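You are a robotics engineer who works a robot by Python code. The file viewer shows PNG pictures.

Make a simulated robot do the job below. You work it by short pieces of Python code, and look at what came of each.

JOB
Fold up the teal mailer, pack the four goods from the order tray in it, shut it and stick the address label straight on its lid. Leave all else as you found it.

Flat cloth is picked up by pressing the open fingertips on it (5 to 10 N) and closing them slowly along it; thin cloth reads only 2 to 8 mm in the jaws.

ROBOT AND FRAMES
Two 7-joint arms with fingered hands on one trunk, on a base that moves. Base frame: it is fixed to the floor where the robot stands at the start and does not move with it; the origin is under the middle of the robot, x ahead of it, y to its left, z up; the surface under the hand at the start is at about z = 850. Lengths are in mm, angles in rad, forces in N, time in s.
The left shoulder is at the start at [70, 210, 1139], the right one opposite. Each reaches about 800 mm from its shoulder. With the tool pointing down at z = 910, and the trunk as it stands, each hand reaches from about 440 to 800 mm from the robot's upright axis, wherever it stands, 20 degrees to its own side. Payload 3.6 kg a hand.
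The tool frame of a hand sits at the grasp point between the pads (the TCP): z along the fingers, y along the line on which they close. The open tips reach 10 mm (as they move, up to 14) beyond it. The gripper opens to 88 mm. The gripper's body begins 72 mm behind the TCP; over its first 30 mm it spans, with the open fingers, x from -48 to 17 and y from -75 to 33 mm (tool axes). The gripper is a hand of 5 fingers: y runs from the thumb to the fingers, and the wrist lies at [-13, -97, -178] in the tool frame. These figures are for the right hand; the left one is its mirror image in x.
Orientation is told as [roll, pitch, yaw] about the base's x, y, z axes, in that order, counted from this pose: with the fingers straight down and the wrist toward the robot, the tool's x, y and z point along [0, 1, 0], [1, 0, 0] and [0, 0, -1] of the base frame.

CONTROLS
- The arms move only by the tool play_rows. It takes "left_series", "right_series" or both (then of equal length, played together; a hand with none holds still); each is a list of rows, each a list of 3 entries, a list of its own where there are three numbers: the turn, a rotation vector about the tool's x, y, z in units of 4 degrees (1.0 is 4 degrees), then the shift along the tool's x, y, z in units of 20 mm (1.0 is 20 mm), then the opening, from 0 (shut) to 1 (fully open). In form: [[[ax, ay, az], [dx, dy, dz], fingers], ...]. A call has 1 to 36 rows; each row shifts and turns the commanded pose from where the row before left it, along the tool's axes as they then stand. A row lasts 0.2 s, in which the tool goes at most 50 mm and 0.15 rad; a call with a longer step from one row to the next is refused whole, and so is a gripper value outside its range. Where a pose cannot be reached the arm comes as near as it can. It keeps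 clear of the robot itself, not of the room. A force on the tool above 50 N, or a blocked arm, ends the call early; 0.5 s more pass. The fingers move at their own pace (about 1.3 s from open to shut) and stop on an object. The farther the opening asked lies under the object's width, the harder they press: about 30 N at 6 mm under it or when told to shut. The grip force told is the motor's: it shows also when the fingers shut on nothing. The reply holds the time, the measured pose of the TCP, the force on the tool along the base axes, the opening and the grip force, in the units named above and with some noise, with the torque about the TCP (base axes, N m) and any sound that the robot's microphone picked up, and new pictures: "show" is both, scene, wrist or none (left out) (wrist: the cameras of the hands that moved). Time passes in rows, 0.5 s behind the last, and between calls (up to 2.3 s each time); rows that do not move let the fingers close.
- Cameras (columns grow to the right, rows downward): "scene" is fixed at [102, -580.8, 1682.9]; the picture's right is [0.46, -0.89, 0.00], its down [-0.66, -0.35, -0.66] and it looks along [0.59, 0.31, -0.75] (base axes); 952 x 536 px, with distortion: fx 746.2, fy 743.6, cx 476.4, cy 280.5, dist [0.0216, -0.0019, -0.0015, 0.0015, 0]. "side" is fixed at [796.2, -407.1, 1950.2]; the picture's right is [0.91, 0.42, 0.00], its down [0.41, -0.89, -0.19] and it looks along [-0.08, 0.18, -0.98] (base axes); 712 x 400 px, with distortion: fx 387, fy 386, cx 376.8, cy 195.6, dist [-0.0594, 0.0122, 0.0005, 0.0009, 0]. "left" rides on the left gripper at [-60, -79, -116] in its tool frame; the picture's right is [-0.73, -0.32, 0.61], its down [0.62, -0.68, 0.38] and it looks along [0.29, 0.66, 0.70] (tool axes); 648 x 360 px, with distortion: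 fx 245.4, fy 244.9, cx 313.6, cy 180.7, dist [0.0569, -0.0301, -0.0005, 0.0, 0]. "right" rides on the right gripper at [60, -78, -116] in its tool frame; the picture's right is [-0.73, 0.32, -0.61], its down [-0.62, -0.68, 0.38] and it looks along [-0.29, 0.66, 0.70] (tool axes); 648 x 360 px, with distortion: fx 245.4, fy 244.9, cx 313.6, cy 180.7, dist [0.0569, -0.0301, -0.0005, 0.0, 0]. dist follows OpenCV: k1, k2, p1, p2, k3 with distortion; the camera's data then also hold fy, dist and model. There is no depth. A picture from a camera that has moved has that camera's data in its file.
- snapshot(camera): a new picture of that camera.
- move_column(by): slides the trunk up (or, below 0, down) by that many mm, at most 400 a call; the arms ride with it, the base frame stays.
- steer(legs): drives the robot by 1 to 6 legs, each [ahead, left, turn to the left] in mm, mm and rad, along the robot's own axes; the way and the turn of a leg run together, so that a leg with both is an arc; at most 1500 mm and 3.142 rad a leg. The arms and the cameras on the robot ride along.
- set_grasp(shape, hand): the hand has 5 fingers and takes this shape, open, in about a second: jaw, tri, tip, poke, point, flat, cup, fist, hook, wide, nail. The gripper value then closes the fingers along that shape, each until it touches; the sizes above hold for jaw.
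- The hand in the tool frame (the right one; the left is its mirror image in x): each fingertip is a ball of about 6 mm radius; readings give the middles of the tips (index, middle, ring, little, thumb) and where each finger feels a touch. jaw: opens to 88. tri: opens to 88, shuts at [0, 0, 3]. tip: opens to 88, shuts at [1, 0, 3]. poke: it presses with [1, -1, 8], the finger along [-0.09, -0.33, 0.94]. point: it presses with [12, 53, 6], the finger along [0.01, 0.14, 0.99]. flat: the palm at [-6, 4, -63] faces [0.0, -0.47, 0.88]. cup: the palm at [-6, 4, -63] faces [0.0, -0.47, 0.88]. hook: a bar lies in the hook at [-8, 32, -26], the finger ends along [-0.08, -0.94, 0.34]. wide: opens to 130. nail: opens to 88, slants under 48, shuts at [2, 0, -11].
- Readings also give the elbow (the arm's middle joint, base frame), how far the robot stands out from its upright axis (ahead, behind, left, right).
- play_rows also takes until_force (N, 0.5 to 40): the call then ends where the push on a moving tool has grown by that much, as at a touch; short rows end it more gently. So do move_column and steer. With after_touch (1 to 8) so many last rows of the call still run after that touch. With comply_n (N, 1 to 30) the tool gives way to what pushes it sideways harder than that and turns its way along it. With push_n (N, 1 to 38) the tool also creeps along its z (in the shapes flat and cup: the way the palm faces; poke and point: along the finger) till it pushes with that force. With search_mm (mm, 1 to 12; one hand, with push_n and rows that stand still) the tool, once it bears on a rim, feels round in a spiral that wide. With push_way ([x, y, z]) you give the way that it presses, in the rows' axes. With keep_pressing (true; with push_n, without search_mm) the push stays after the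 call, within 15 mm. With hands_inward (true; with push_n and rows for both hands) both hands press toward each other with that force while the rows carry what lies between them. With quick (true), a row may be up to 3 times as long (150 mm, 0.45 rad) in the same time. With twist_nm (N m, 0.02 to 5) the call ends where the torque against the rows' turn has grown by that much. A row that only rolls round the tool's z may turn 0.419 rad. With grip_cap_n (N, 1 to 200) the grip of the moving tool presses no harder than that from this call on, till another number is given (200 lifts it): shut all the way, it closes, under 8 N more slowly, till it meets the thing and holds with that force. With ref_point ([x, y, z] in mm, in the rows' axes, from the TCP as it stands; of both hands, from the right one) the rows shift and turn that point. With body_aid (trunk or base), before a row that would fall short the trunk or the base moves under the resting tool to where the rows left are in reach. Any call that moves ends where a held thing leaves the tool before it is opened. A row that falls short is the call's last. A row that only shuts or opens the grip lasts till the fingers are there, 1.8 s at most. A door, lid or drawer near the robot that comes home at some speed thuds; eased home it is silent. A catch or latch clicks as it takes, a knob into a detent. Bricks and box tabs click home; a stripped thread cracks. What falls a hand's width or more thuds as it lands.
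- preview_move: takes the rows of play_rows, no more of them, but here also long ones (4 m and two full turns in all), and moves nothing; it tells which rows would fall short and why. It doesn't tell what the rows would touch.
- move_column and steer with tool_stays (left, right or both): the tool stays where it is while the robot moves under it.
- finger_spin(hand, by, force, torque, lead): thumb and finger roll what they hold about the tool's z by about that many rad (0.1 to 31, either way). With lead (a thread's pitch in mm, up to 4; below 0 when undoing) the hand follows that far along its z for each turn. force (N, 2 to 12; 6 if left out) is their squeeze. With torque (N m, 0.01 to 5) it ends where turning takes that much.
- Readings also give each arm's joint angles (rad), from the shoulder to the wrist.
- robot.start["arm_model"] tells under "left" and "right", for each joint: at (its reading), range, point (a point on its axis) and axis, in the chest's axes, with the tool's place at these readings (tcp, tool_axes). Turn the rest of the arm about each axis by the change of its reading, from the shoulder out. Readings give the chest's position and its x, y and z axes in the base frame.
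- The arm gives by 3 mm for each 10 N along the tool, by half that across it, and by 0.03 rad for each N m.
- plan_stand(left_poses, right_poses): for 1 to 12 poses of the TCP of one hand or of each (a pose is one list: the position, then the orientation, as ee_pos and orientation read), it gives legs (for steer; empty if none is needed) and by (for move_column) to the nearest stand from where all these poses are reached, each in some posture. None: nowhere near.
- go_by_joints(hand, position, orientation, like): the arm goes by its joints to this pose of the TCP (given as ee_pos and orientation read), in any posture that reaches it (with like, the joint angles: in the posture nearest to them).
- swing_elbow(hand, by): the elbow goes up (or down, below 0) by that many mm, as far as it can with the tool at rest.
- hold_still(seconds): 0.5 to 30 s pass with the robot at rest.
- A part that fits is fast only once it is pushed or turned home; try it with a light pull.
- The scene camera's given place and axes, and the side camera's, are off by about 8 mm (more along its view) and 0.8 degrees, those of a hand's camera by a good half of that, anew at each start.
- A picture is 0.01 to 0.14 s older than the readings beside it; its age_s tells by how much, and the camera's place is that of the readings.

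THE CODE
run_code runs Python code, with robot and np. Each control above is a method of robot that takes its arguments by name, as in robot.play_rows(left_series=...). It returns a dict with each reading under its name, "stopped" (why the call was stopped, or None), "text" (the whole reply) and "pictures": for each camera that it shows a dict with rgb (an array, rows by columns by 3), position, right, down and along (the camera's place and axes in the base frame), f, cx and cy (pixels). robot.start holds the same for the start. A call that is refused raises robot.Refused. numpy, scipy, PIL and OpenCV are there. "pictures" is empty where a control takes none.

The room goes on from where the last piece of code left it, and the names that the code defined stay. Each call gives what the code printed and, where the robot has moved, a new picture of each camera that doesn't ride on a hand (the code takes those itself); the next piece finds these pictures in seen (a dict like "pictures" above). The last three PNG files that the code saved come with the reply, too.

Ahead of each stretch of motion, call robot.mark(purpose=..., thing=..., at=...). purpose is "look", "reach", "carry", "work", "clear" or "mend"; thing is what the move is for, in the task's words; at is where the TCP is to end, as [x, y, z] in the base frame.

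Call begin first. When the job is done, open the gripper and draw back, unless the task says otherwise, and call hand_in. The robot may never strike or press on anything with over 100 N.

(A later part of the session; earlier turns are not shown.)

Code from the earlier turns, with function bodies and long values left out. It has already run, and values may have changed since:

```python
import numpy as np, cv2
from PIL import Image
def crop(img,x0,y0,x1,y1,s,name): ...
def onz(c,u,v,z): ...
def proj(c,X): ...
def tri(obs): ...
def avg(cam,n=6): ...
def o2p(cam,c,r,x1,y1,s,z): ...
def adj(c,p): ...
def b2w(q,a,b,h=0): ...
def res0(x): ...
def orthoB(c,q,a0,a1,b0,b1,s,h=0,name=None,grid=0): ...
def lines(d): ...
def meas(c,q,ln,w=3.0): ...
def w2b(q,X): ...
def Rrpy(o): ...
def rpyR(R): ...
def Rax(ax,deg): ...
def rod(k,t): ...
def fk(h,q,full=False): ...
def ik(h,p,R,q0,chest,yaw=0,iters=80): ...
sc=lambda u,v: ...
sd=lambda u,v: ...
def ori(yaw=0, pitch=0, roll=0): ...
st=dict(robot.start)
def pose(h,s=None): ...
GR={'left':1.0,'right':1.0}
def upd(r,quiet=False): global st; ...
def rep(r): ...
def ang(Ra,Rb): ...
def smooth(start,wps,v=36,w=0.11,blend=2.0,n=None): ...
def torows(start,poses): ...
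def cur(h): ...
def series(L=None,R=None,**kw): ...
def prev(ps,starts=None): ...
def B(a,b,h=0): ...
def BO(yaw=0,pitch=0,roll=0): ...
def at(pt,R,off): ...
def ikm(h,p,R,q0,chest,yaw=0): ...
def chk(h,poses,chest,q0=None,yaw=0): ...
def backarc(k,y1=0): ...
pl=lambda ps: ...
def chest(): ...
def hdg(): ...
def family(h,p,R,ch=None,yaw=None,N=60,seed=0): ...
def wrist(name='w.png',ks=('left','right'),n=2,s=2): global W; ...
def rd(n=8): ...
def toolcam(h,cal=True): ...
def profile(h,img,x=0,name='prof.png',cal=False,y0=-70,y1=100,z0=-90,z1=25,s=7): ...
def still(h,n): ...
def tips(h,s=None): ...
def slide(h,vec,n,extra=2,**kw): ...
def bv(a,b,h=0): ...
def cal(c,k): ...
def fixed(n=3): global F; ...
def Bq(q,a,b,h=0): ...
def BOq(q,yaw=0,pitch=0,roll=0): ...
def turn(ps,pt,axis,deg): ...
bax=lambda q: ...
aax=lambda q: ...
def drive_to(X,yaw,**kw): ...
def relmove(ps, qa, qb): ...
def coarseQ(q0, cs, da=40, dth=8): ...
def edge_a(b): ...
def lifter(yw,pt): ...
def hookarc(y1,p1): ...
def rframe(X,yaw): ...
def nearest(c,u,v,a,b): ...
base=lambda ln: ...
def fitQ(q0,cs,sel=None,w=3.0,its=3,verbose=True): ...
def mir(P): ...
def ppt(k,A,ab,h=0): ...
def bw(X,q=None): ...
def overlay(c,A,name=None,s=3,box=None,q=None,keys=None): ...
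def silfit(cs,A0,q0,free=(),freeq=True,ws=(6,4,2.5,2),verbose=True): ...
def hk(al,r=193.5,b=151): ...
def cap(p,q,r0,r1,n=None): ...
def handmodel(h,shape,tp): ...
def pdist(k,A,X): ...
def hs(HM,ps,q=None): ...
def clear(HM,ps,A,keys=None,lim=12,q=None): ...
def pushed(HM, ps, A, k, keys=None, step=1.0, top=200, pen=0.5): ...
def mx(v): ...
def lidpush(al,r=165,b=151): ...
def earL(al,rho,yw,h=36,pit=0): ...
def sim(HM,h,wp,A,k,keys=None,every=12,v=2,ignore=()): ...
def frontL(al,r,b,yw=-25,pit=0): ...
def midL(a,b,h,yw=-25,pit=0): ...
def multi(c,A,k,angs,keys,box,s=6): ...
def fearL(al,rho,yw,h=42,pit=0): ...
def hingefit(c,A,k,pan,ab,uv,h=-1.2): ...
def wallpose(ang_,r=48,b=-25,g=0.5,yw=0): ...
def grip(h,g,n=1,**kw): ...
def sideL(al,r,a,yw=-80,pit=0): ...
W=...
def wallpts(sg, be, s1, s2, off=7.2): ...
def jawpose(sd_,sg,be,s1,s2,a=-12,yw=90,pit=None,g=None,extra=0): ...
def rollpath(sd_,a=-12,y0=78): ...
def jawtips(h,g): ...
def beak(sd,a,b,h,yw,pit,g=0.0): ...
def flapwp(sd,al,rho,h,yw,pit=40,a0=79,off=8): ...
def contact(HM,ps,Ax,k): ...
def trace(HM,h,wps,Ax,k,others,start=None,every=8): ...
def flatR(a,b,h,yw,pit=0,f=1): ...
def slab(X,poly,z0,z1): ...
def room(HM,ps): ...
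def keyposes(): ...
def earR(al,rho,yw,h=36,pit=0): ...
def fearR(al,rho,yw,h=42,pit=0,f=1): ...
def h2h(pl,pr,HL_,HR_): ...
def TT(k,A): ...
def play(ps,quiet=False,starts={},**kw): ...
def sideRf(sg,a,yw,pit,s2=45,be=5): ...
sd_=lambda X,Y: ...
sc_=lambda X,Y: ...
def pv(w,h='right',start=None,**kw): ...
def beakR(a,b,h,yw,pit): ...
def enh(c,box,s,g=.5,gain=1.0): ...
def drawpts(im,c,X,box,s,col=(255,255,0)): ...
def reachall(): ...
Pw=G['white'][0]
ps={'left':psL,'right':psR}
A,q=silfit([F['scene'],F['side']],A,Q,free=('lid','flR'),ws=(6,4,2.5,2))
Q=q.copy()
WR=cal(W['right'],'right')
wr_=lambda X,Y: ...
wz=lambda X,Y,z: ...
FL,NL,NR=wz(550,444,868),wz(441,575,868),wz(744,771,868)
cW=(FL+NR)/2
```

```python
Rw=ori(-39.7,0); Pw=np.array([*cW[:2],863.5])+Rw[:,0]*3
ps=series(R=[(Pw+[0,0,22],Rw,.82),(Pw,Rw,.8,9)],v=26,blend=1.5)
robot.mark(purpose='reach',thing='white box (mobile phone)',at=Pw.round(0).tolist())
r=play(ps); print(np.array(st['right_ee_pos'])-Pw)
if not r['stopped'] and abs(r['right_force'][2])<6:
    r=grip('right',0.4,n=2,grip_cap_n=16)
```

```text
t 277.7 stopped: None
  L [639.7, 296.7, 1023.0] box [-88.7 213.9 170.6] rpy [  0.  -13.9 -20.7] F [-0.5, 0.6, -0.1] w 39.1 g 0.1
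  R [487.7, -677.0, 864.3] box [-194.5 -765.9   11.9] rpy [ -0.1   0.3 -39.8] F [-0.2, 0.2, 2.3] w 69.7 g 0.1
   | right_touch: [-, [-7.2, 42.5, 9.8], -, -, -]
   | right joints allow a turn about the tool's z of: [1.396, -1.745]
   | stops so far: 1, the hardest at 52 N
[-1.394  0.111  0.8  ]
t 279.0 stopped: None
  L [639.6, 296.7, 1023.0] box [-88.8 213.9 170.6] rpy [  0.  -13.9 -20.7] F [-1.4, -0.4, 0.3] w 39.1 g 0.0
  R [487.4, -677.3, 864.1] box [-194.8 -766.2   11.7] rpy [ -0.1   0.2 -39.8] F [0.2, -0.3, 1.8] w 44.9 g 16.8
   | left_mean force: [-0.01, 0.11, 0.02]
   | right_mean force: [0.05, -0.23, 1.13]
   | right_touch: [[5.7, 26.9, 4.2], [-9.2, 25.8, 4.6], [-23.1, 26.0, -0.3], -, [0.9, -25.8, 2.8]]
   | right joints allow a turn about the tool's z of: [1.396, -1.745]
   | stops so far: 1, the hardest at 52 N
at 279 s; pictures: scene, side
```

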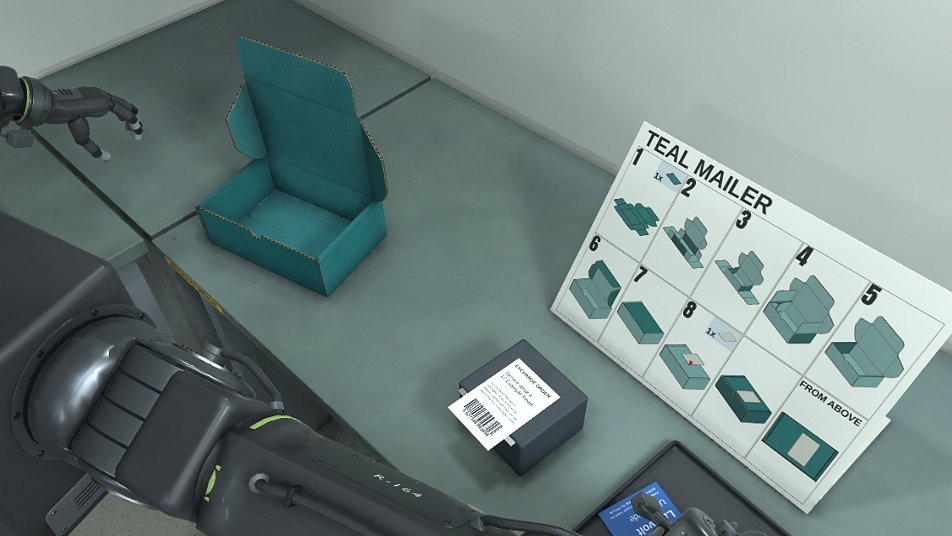

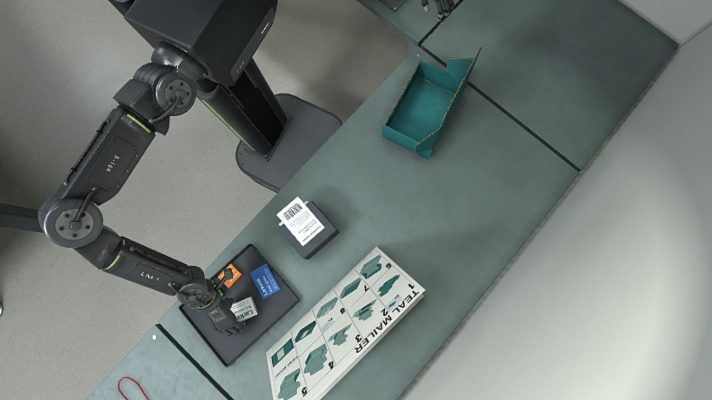

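```python
W['right']=avg('right',10); Wg1=cal(W['right'],'right')
Image.fromarray(enh(Wg1,(0,0,400,360),3.6,.7,1.2)).save('a.png')
def carry(p0,R0,a,b,h,g,zlift=70,hin=125):
    return [(p0+[0,0,25],R0,g,14),(p0+[8,8,zlift],R0,g,26),(np.array([600,-490,985.]),ori(-16,5),g),(np.array([655,-260,998.]),ori(-4,8),g),(B(-28,min(b,-40)-30,hin),BO(0,5),g),(B(a-6,b,hin-18),BO(0,0),g,26),(B(a,b,60),BO(0,0),g,24),(B(a,b,h),BO(0,0),g,16)]
p,R=pose('right')
w=carry(p,R,0,29,22,GR['right'])
ps=series(R=w,v=40,w=.1); print(len(ps['right']))
HW=handmodel('right','jaw',jawtips('right',.6))
obj=np.array([[x-3,y,z,1.] for x in np.linspace(-56,56,8) for y in(-26,0,26) for z in(-4,10)])
HWo=(np.vstack([HW[0],obj]),np.r_[HW[1],['obj']*len(obj)])
print([(i,clear(HWo,x,A,lim=20)) for i,x in enumerate(ps['right']) if clear(HWo,x,A,lim=20)],min(room(HWo,x)['label'][1] for x in ps['right']),min(room(HWo,x)['disp'][1] for x in ps['right']))
r=pv(w+[(B(0,29,9),BO(0,0),.4)])
```

```text
32
[(26, {'flL': ('obj', 18.5)}), (30, {'base': ('obj', 15.4)}), (31, {'base': ('obj', 11.0)})] 43 45
35 every row is in reach
at 279 s; pictures: scene, side, a.png
```

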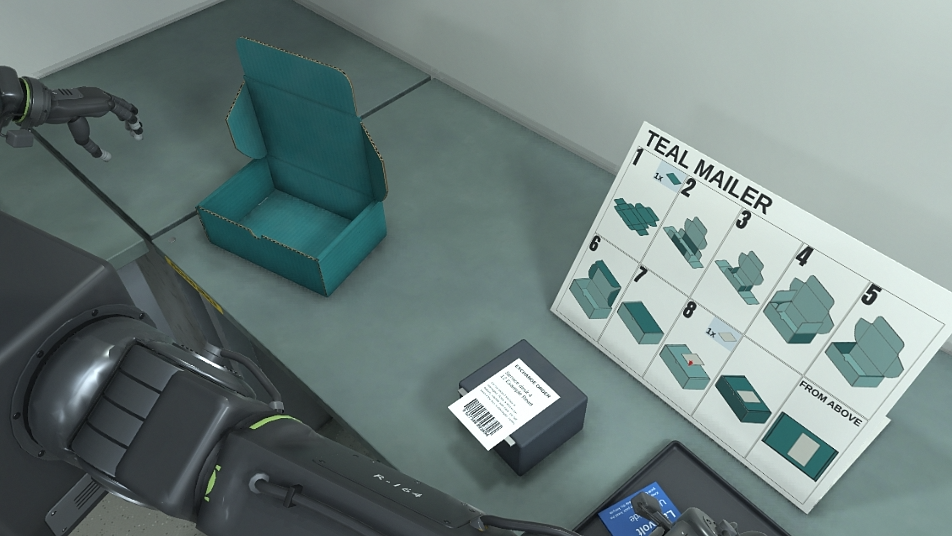

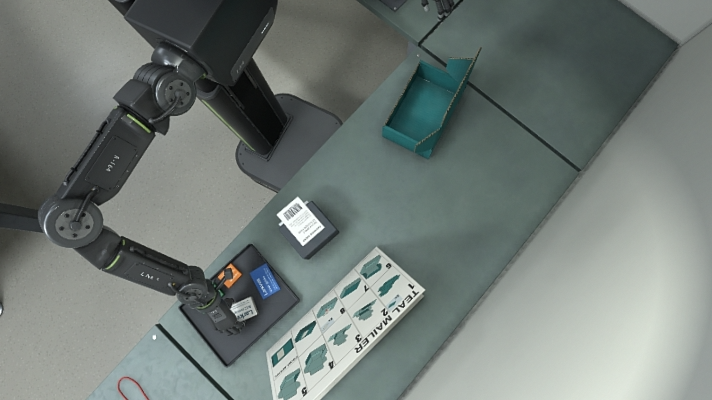

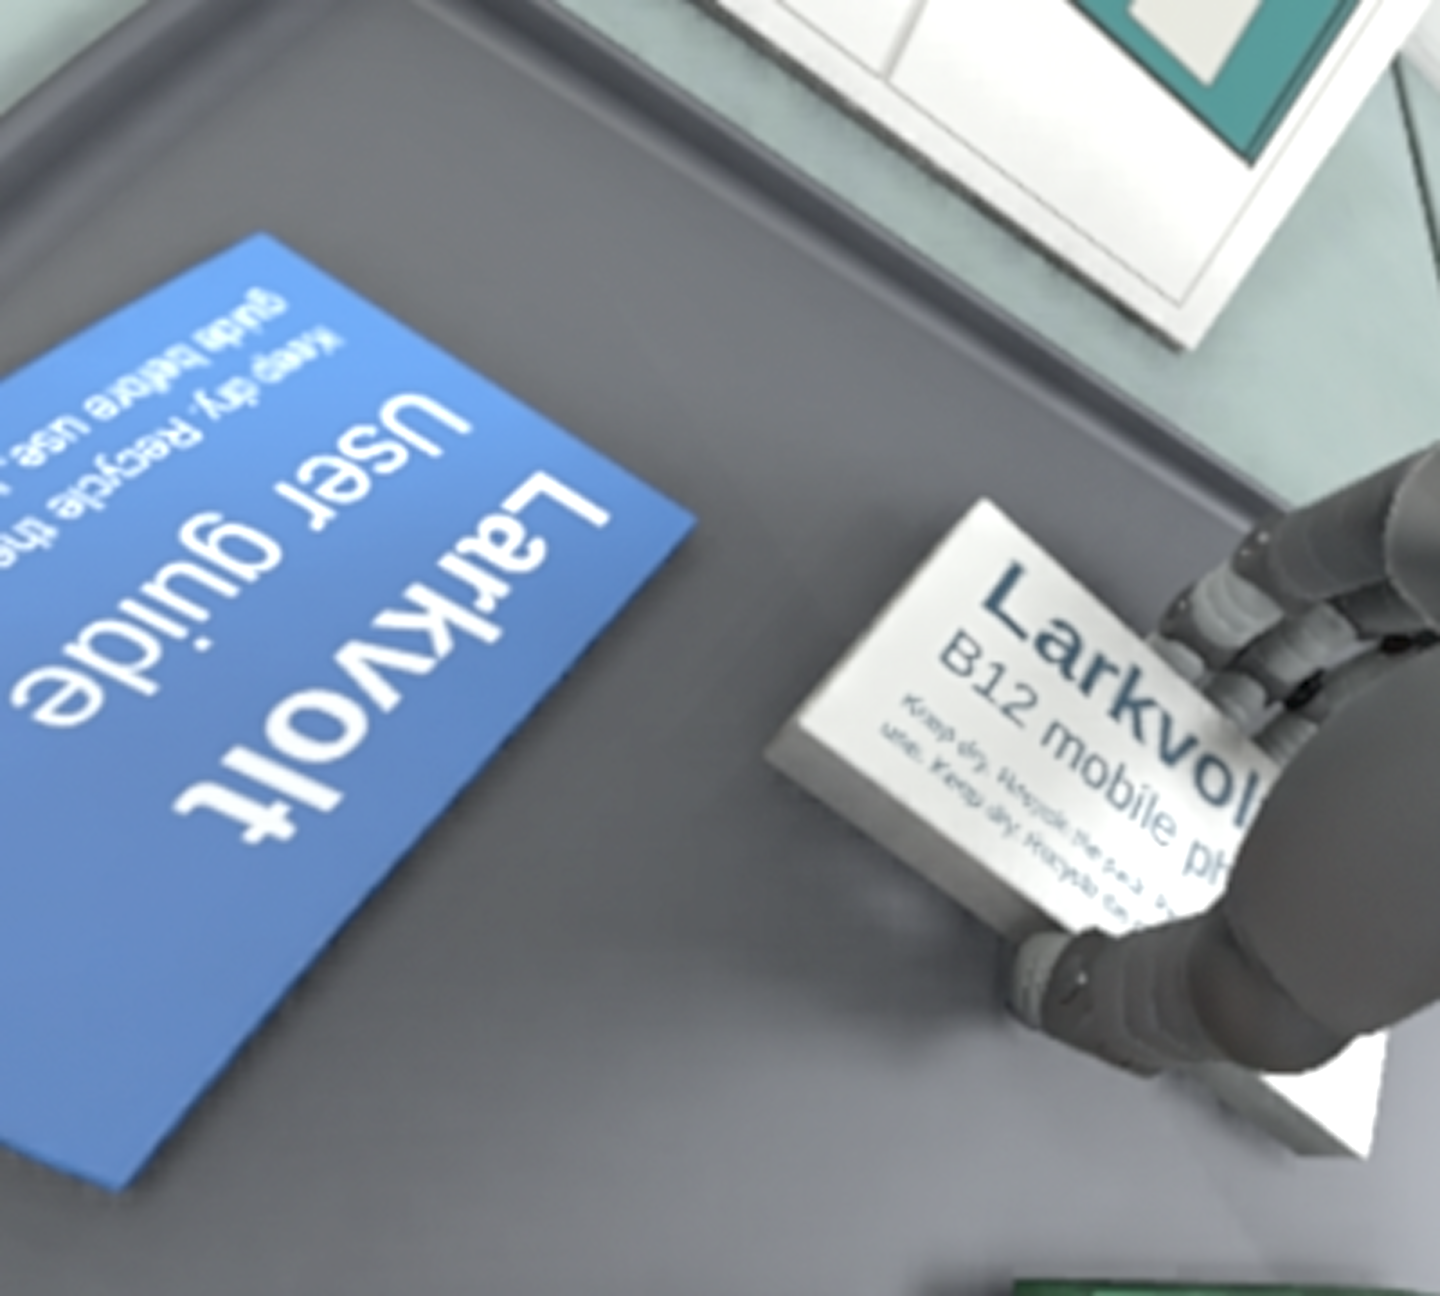

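```python
def setdown(a,b,h0,h1,R=None,f=2.5):
    p,R_=pose('right'); n=int(np.ceil((h0-h1)/4))
    ps=[(p+[0,0,-(h0-h1)*(i+1)/n],R_,GR['right']) for i in range(n)]
    return play({'right':ps},until_force=f)
robot.mark(purpose='carry',thing='white box (mobile phone)',at=B(0,29,10).round(0).tolist())
r=play(ps)
if not r['stopped']:
    h0=w2b(Q,pose('right')[0])[2]
    r=setdown(0,29,h0,5)
    fixed(2); crop(F['side']['rgb'],370,45,490,165,8,'b.png'); wrist('c.png')
```

```text
t 286.8 stopped: None
  L [640.5, 299.5, 1021.1] box [-88.  216.7 168.7] rpy [  0.  -13.9 -20.7] F [-0.7, -0.1, -0.2] w 39.1 g 0.1
  R [721.0, 108.1, 874.8] box [ 1.4 29.3 22.4] rpy [ 0.1  0.  -2.9] F [-0.6, 0.0, -0.2] w 43.6 g 16.0
   | right_touch: [[3.8, 25.5, 2.7], [-8.7, 26.0, 2.9], [-22.1, 25.2, 0.2], -, [0.0, -26.4, 2.3]]
   | right joints allow a turn about the tool's z of: [0.175, -1.571]
   | stops so far: 1, the hardest at 52 N
t 288.3 stopped: stopped in row 5 (right hand): the force on the tool changed by as much as was asked; the commanded pose now lies on the row's line, as far along as the tool got
  L [640.4, 299.6, 1021.0] box [-88.1 216.8 168.6] rpy [  0.  -13.9 -20.7] F [0.4, 0.1, -0.2] w 39.1 g 0.1
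  R [722.3, 107.4, 863.3] box [ 2.8 28.7 10.9] rpy [ 0.1  0.  -2.9] F [-1.0, 0.9, 0.3] w 43.7 g 16.1
   | right_touch: [[3.6, 26.5, 3.2], [-9.3, 26.4, 2.2], [-22.8, 24.6, 0.0], -, [0.2, -26.5, 2.0]]
   | right joints allow a turn about the tool's z of: [0.175, -1.047]
   | stops so far: 1, the hardest at 52 N
   | stopped in row 5 (right hand): the force on the tool changed by as much as was asked; the commanded pose now lies on the row's line, as far along as the tool got
at 288 s; pictures: scene, side, b.png, c.png
```

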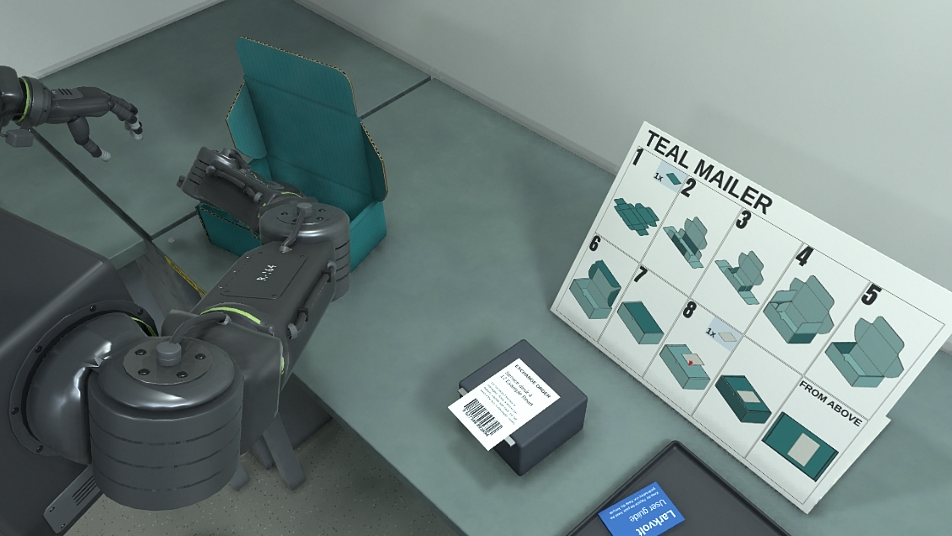

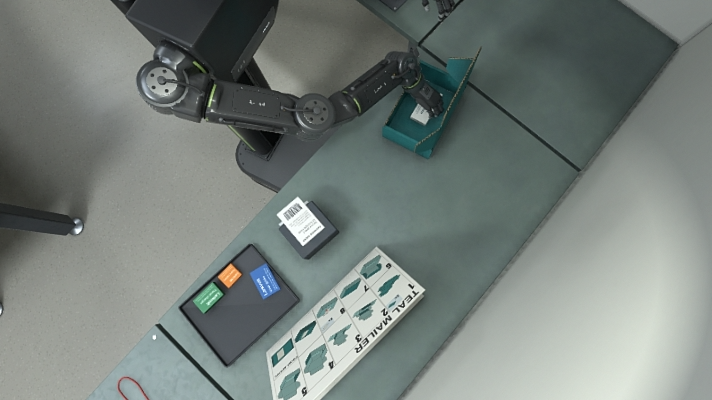

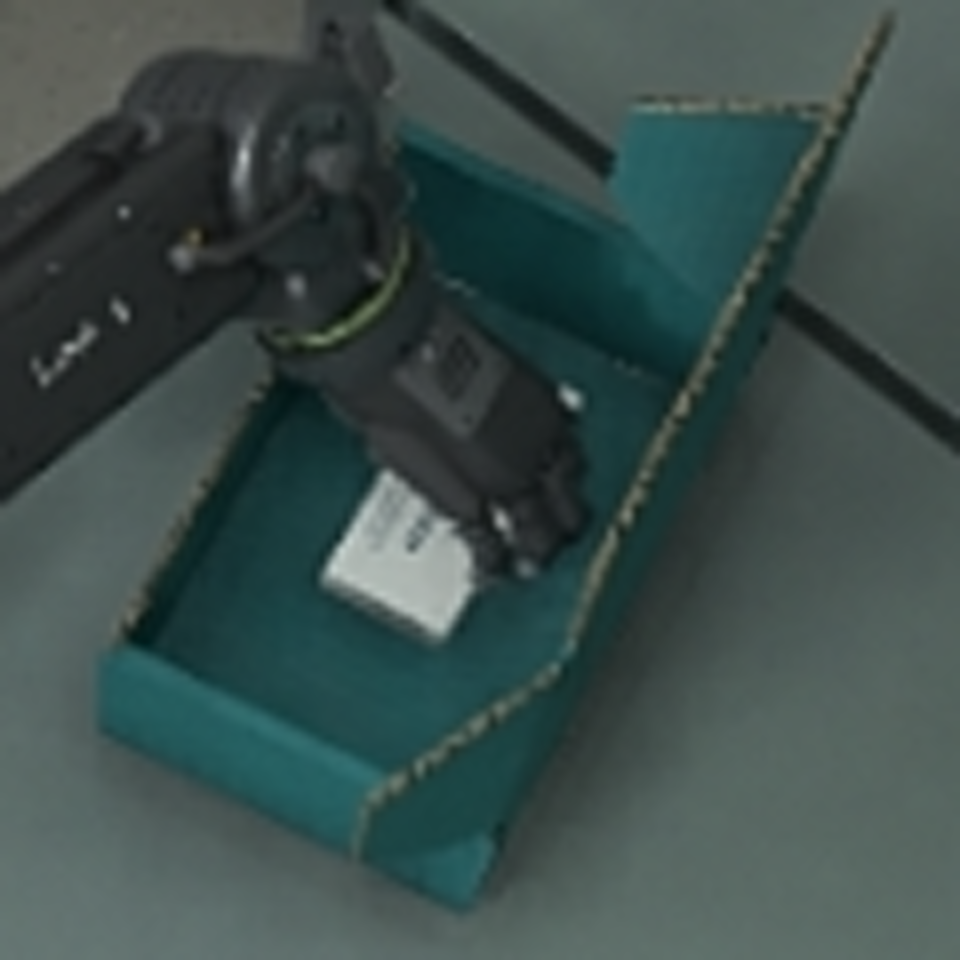

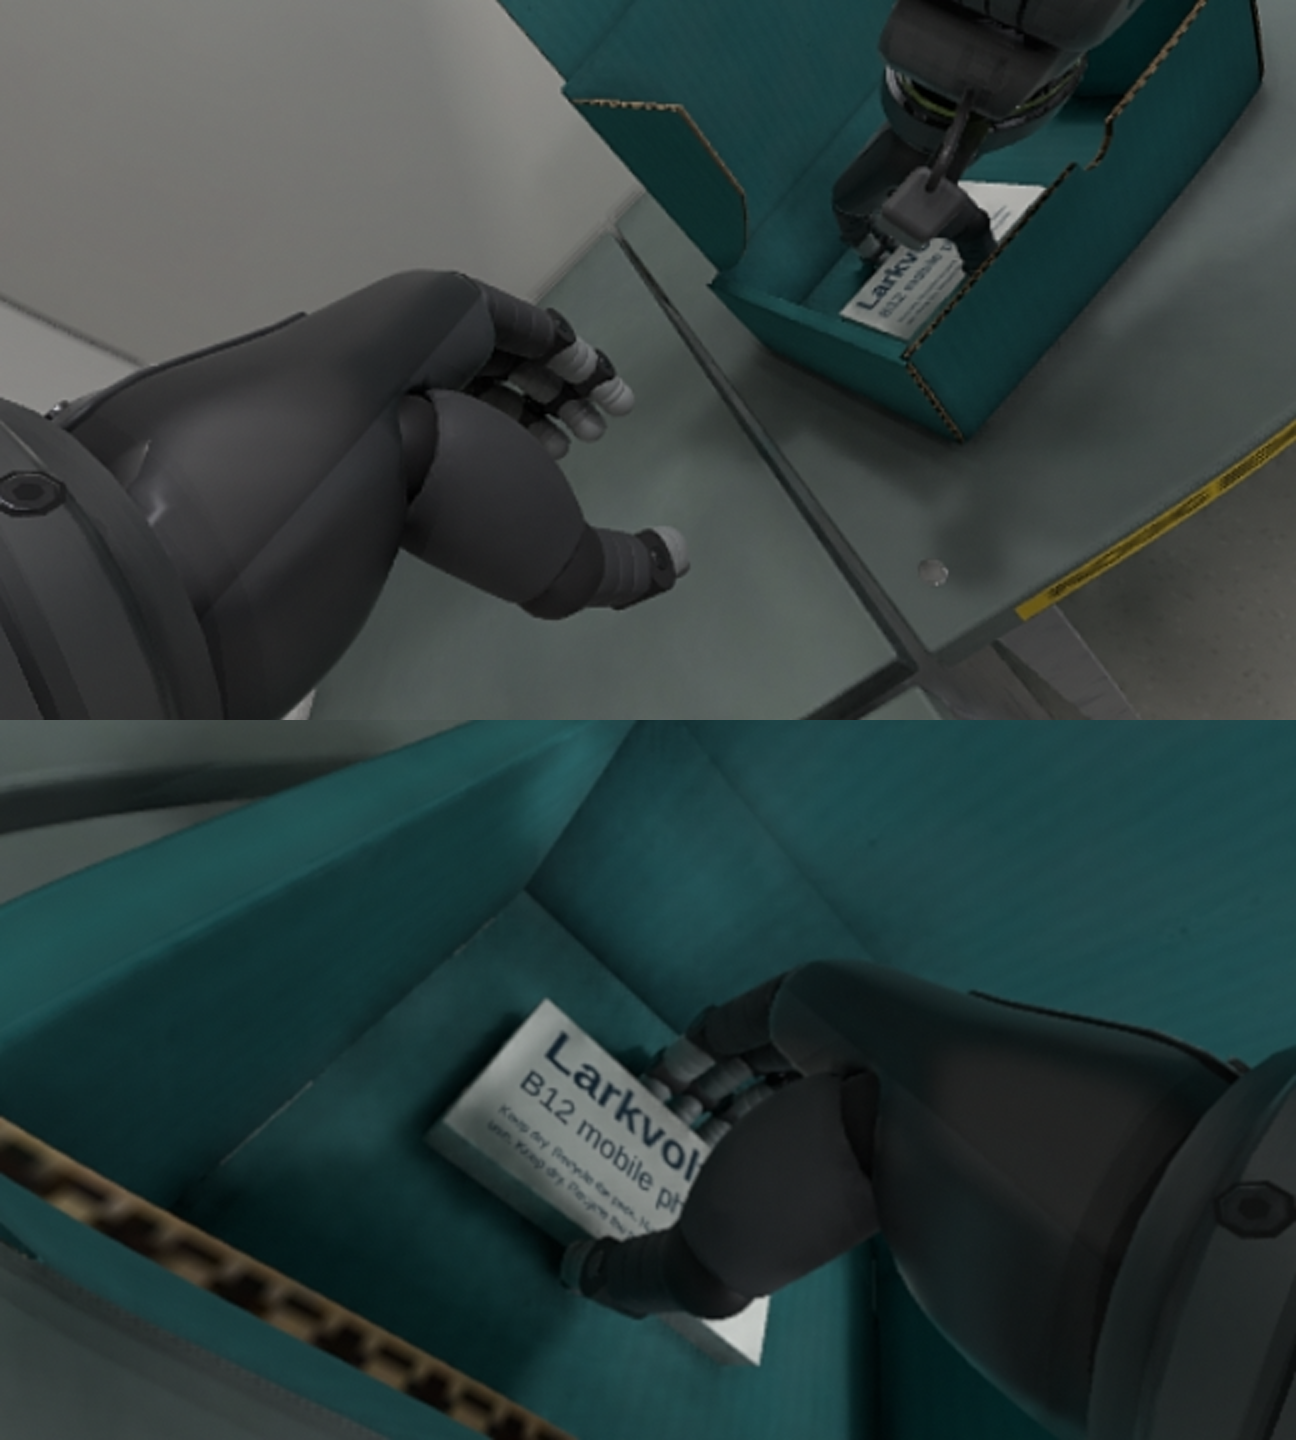

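```python
Wb1=cal(avg('right',12),'right')
Image.fromarray(np.hstack([enh(Wb1,(400,220,500,360),7,.6,2.),enh(Wb1,(90,140,190,280),7,.6,2.)])).save('a.png')
def back(a,b,tgt,R,g0,g1):
    p,R0=pose('right')
    return [(p+[0,0,1],R0,g0,.4),(B(a-2,b,55),BO(0,0),g0,22),(B(a-10,b-5,108),BO(0,0),g0,32),(B(-30,min(b,-40)-30,125),BO(0,5),g0),(np.array([650,-260,995.]),ori(-4,8),g1),(np.array([575,-490,980.]),ori(-14,5),g1),(tgt,R,g1)]
Rg=ori(-20,0); Pg=np.array([397.2,-670.1,870.5])+Rg[:,0]*5
w=back(2,29,Pg+[0,0,55],Rg,.72,.76)
ps=series(R=w,v=42,w=.1); print(len(ps['right']),[(round(x[2],2),round(w2b(Q,x[0])[2])) for x in ps['right'][:7]])
HW=handmodel('right','jaw',jawtips('right',.75))
print([(i,clear(HW,x,A,lim=15)) for i,x in enumerate(ps['right']) if clear(HW,x,A,lim=15)],min(room(HW,x)['label'][1] for x in ps['right']),min(room(HW,x)['disp'][1] for x in ps['right']))
r=pv(w+[(Pg,Rg,.76)])
```

```text
29 [(0.44, 11), (0.53, 11), (0.64, 13), (0.71, 24), (0.72, 45), (0.72, 72), (0.72, 97)]
[(0, {'base': ('middle', 2.0)}), (1, {'base': ('middle', 2.3)}), (2, {'base': ('middle', 4.4)})] 46 50
34 every row is in reach
at 288 s; pictures: scene, side, a.png
```

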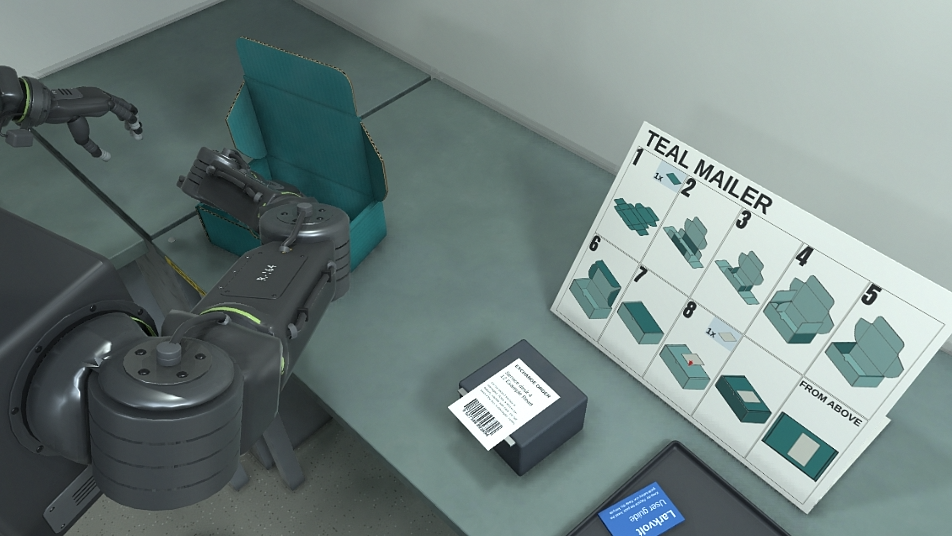

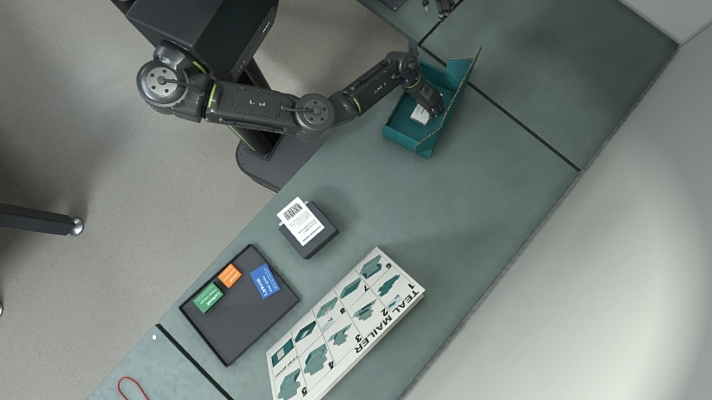

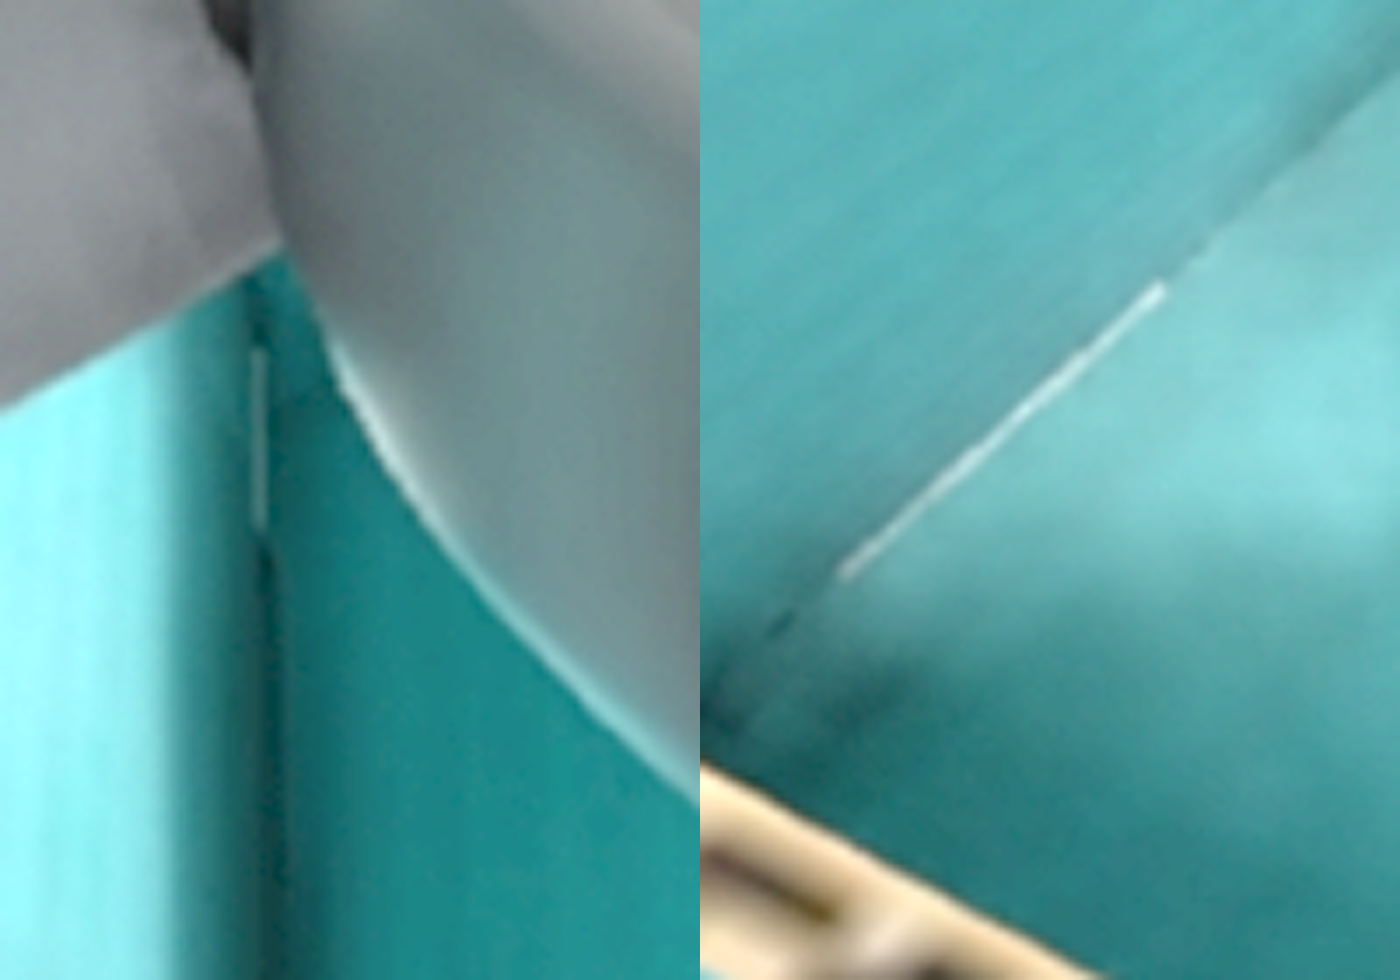

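```python
for n,(u,v) in dict(L1=((1163-700)/7+89.5,288/7+139.5),L2=((845-700)/7+89.5,575/7+139.5),R1=(260/7+399.5,350/7+219.5),R2=(262/7+399.5,527/7+219.5),R3=(280/7+399.5,900/7+219.5)).items():
    print(n,w2b(Q,onz(Wb1,u,v,852.6)).round(1))
robot.mark(purpose='reach',thing='green box in the order tray',at=Pg.round(0).tolist())
r=play(ps)
W['right']=avg('right',8); WR=cal(W['right'],'right'); Image.fromarray(enh(WR,(0,0,500,360),3,.7,1.2)).save('c.png')
fixed(3); crop(F['side']['rgb'],370,45,490,165,8,'b.png')
```

```text
L1 [-24.2 109.5   0.2]
L2 [-48.1 109.4   0.2]
R1 [  57.6 -112.8    0.2]
R2 [  33.7 -112.7    0.2]
R3 [  -6.2 -115.2    0.2]
t 295.4 stopped: None
  L [639.0, 298.0, 1020.9] box [-89.5 215.1 168.5] rpy [  0.1 -13.9 -20.7] F [-0.2, 0.5, 0.5] w 39.1 g 0.0
  R [400.7, -665.1, 928.1] box [-282.  -758.1   75.7] rpy [  0.1   0.  -19.8] F [0.1, -0.7, -1.0] w 66.3 g 0.0
   | right joints allow a turn about the tool's z of: [0.0, 0.0]
   | stops so far: 1, the hardest at 52 N
at 295 s; pictures: scene, side, c.png, b.png
```

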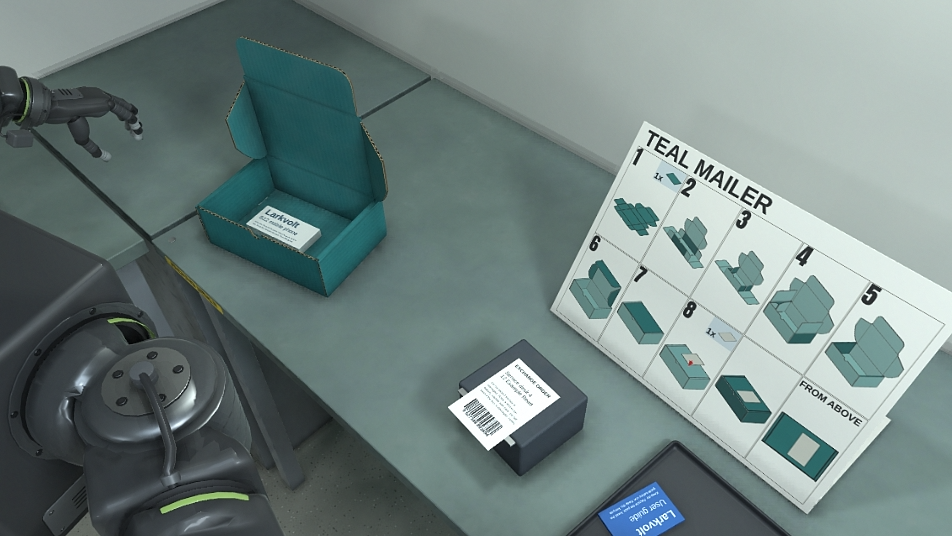

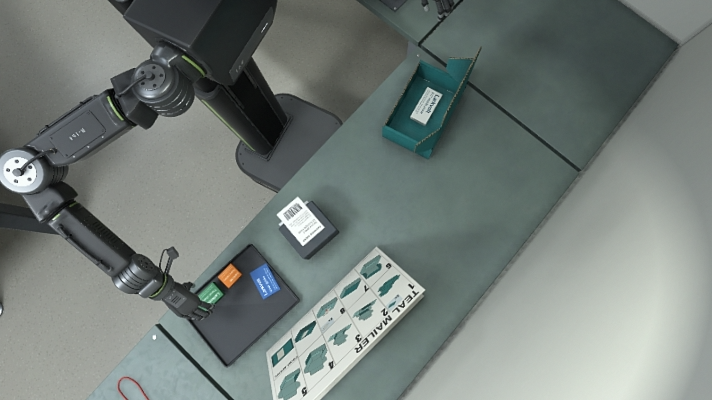

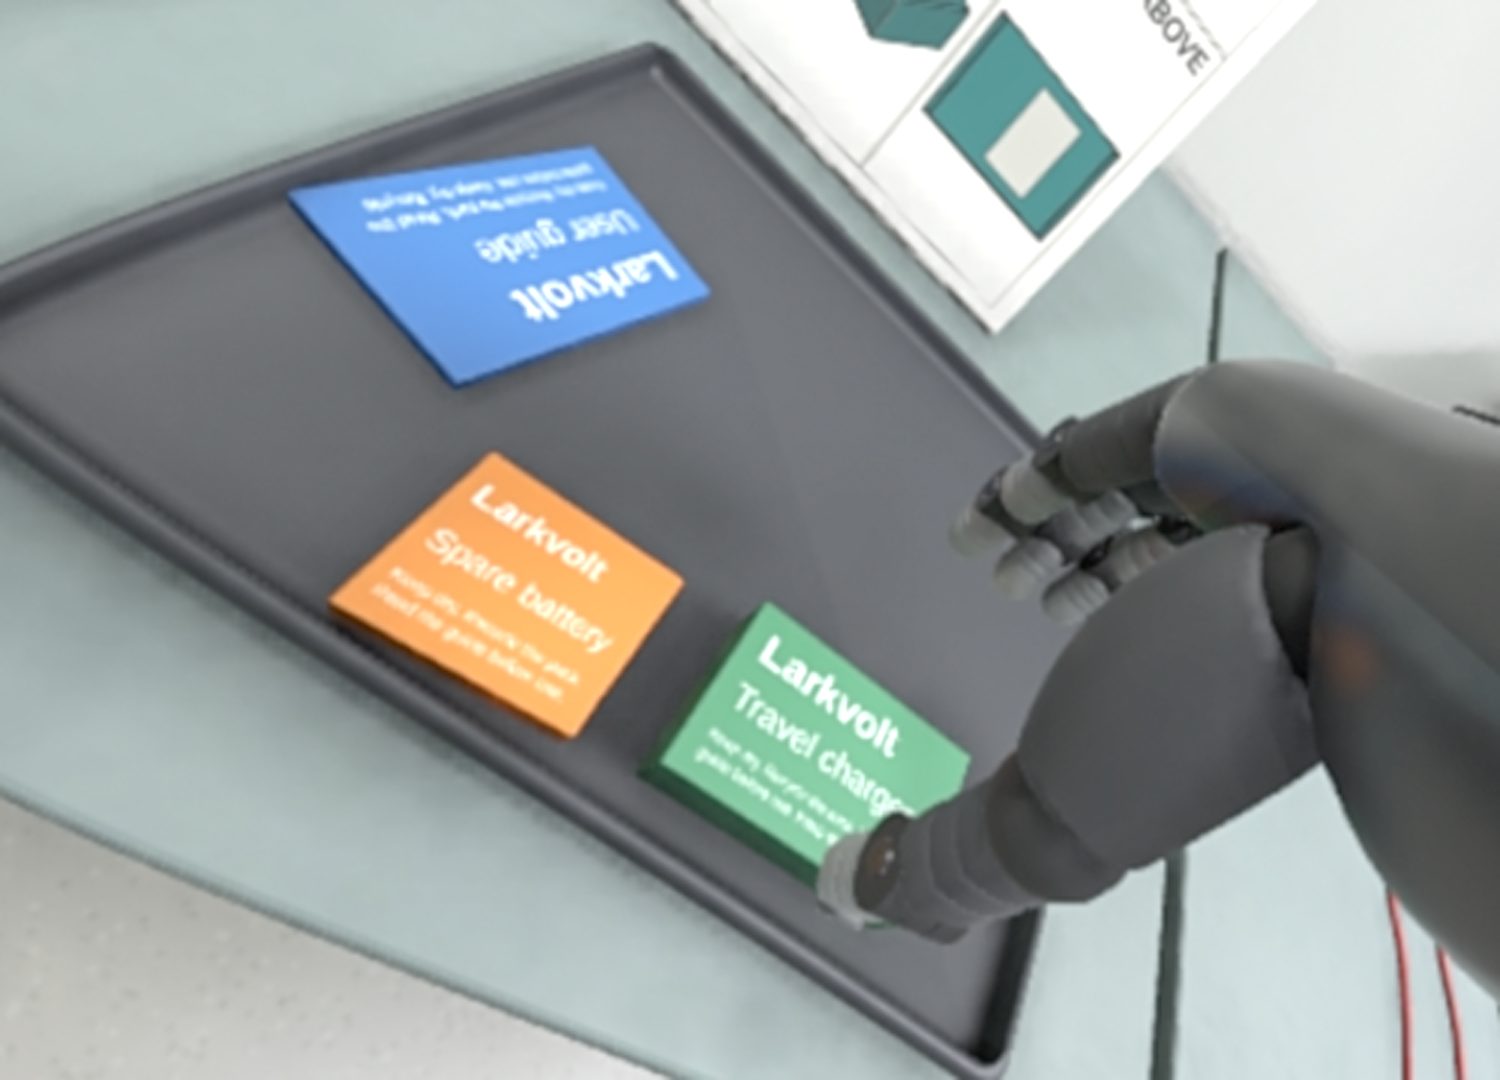

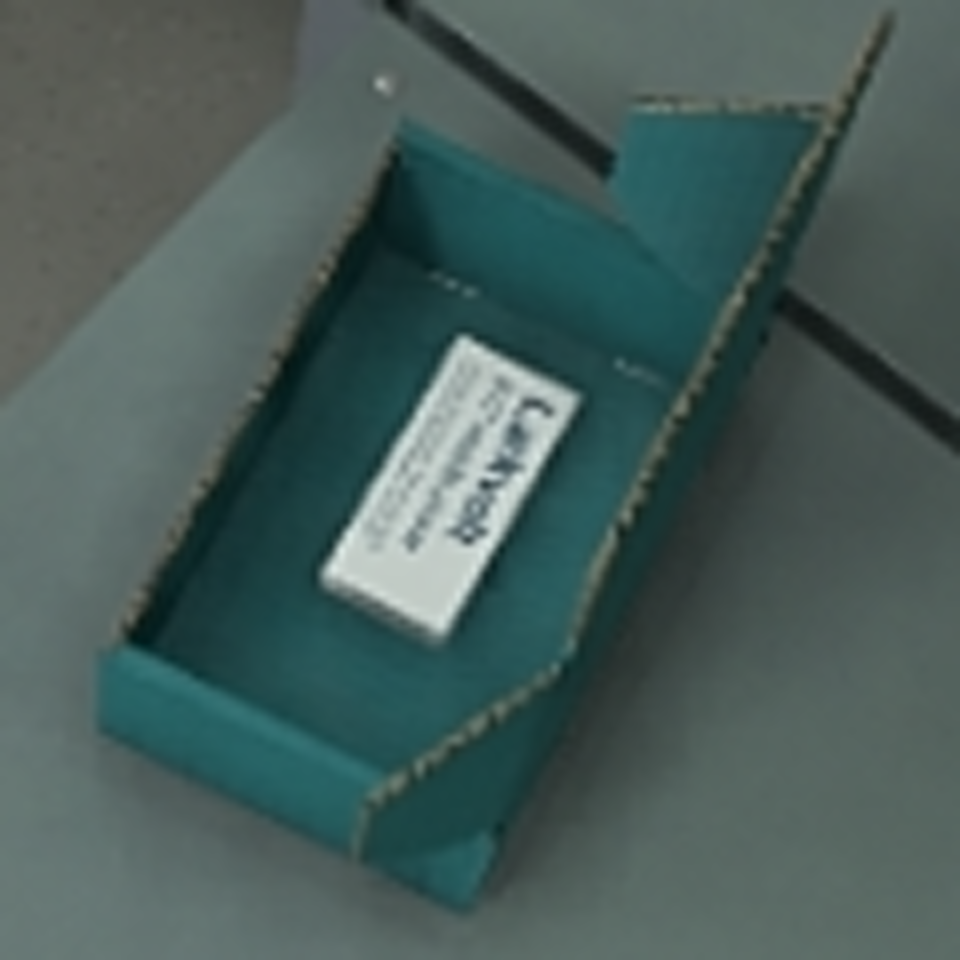

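```python
Wg2=WR; w3=lambda X,Y:(Wg2,X/3-.5,Y/3-.5); z3=lambda X,Y,z:onz(Wg2,X/3-.5,Y/3-.5,z)
Fs=F['side']; 
for n,o in(('green FL',[sd_(431,473),w3(768,601)]),('green FR',[sd_(269,632),w3(971,757)]),('green NL',[sd_(342,375),w3(660,763)]),
           ('or FL',[sd_(579,316),w3(494,451)]),('or FR',[sd_(470,430),w3(685,582)]),('or NR',[sd_(380,336),w3(573,738)]),('or NL',[sd_(487,224),w3(329,600)]),
           ('g NL',[sd_(768,225),w3(288,191)]),('g FL',[sd_(886,437),w3(591,146)]),('g FR',[sd_(750,522),w3(711,292)]),('g NR',[sd_(637,305),w3(457,383)])):
    X,e=tri(o); print(n,X.round(1),e)
Image.fromarray(enh(Wg2,(85,35,255,145),9,.7,1.2)).save('a.png'); Image.fromarray(enh(Wg2,(85,140,335,310),6,.6,1.2)).save('b.png')
print(st['right_elbow'], onz(Fs,78,228,0).round(0), onz(Fs,2,308,0).round(0))
```

```text
green FL [ 433.3 -644.8  869.7] [array([-0.7,  0.7]), array([-3. , -1.2])]
green FR [ 407.5 -715.6  870.6] [array([-0.8,  0.4]), array([-2. , -1.5])]
green NL [ 387.9 -629.4  867.1] [array([-0.5,  0.6]), array([-3.2, -0.9])]
or FL [ 452.3 -575.8  858.9] [array([-0.2,  0.5]), array([-2.5, -0.5])]
or FR [ 435.8 -626.9  859.2] [array([-0.3,  0.4]), array([-1.6, -0.5])]
or NR [ 391.1 -612.5  859.1] [array([-0.3,  0.4]), array([-2.4, -0.4])]
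or NL [ 407.1 -561.8  858.3] [array([-0.1,  0.5]), array([-3.4,  0. ])]
g NL [ 498.1 -518.2  858.2] [array([-0. ,  0.3]), array([-1.6, -0.4])]
g FL [ 569.5 -565.4  857.4] [array([-0.1,  0.3]), array([-1. , -0.4])]
g FR [ 539.5 -611.8  856.6] [array([-0.1,  0.3]), array([-0.8, -0.3])]
g NR [ 468.3 -563.4  856. ] [array([-0.1,  0.3]), array([-1.6, -0.3])]
[77.0, -521.9, 1240.5] [-726. -880.    0.] [ -874. -1410.     0.]
at 295 s; pictures: a.png, b.png
```

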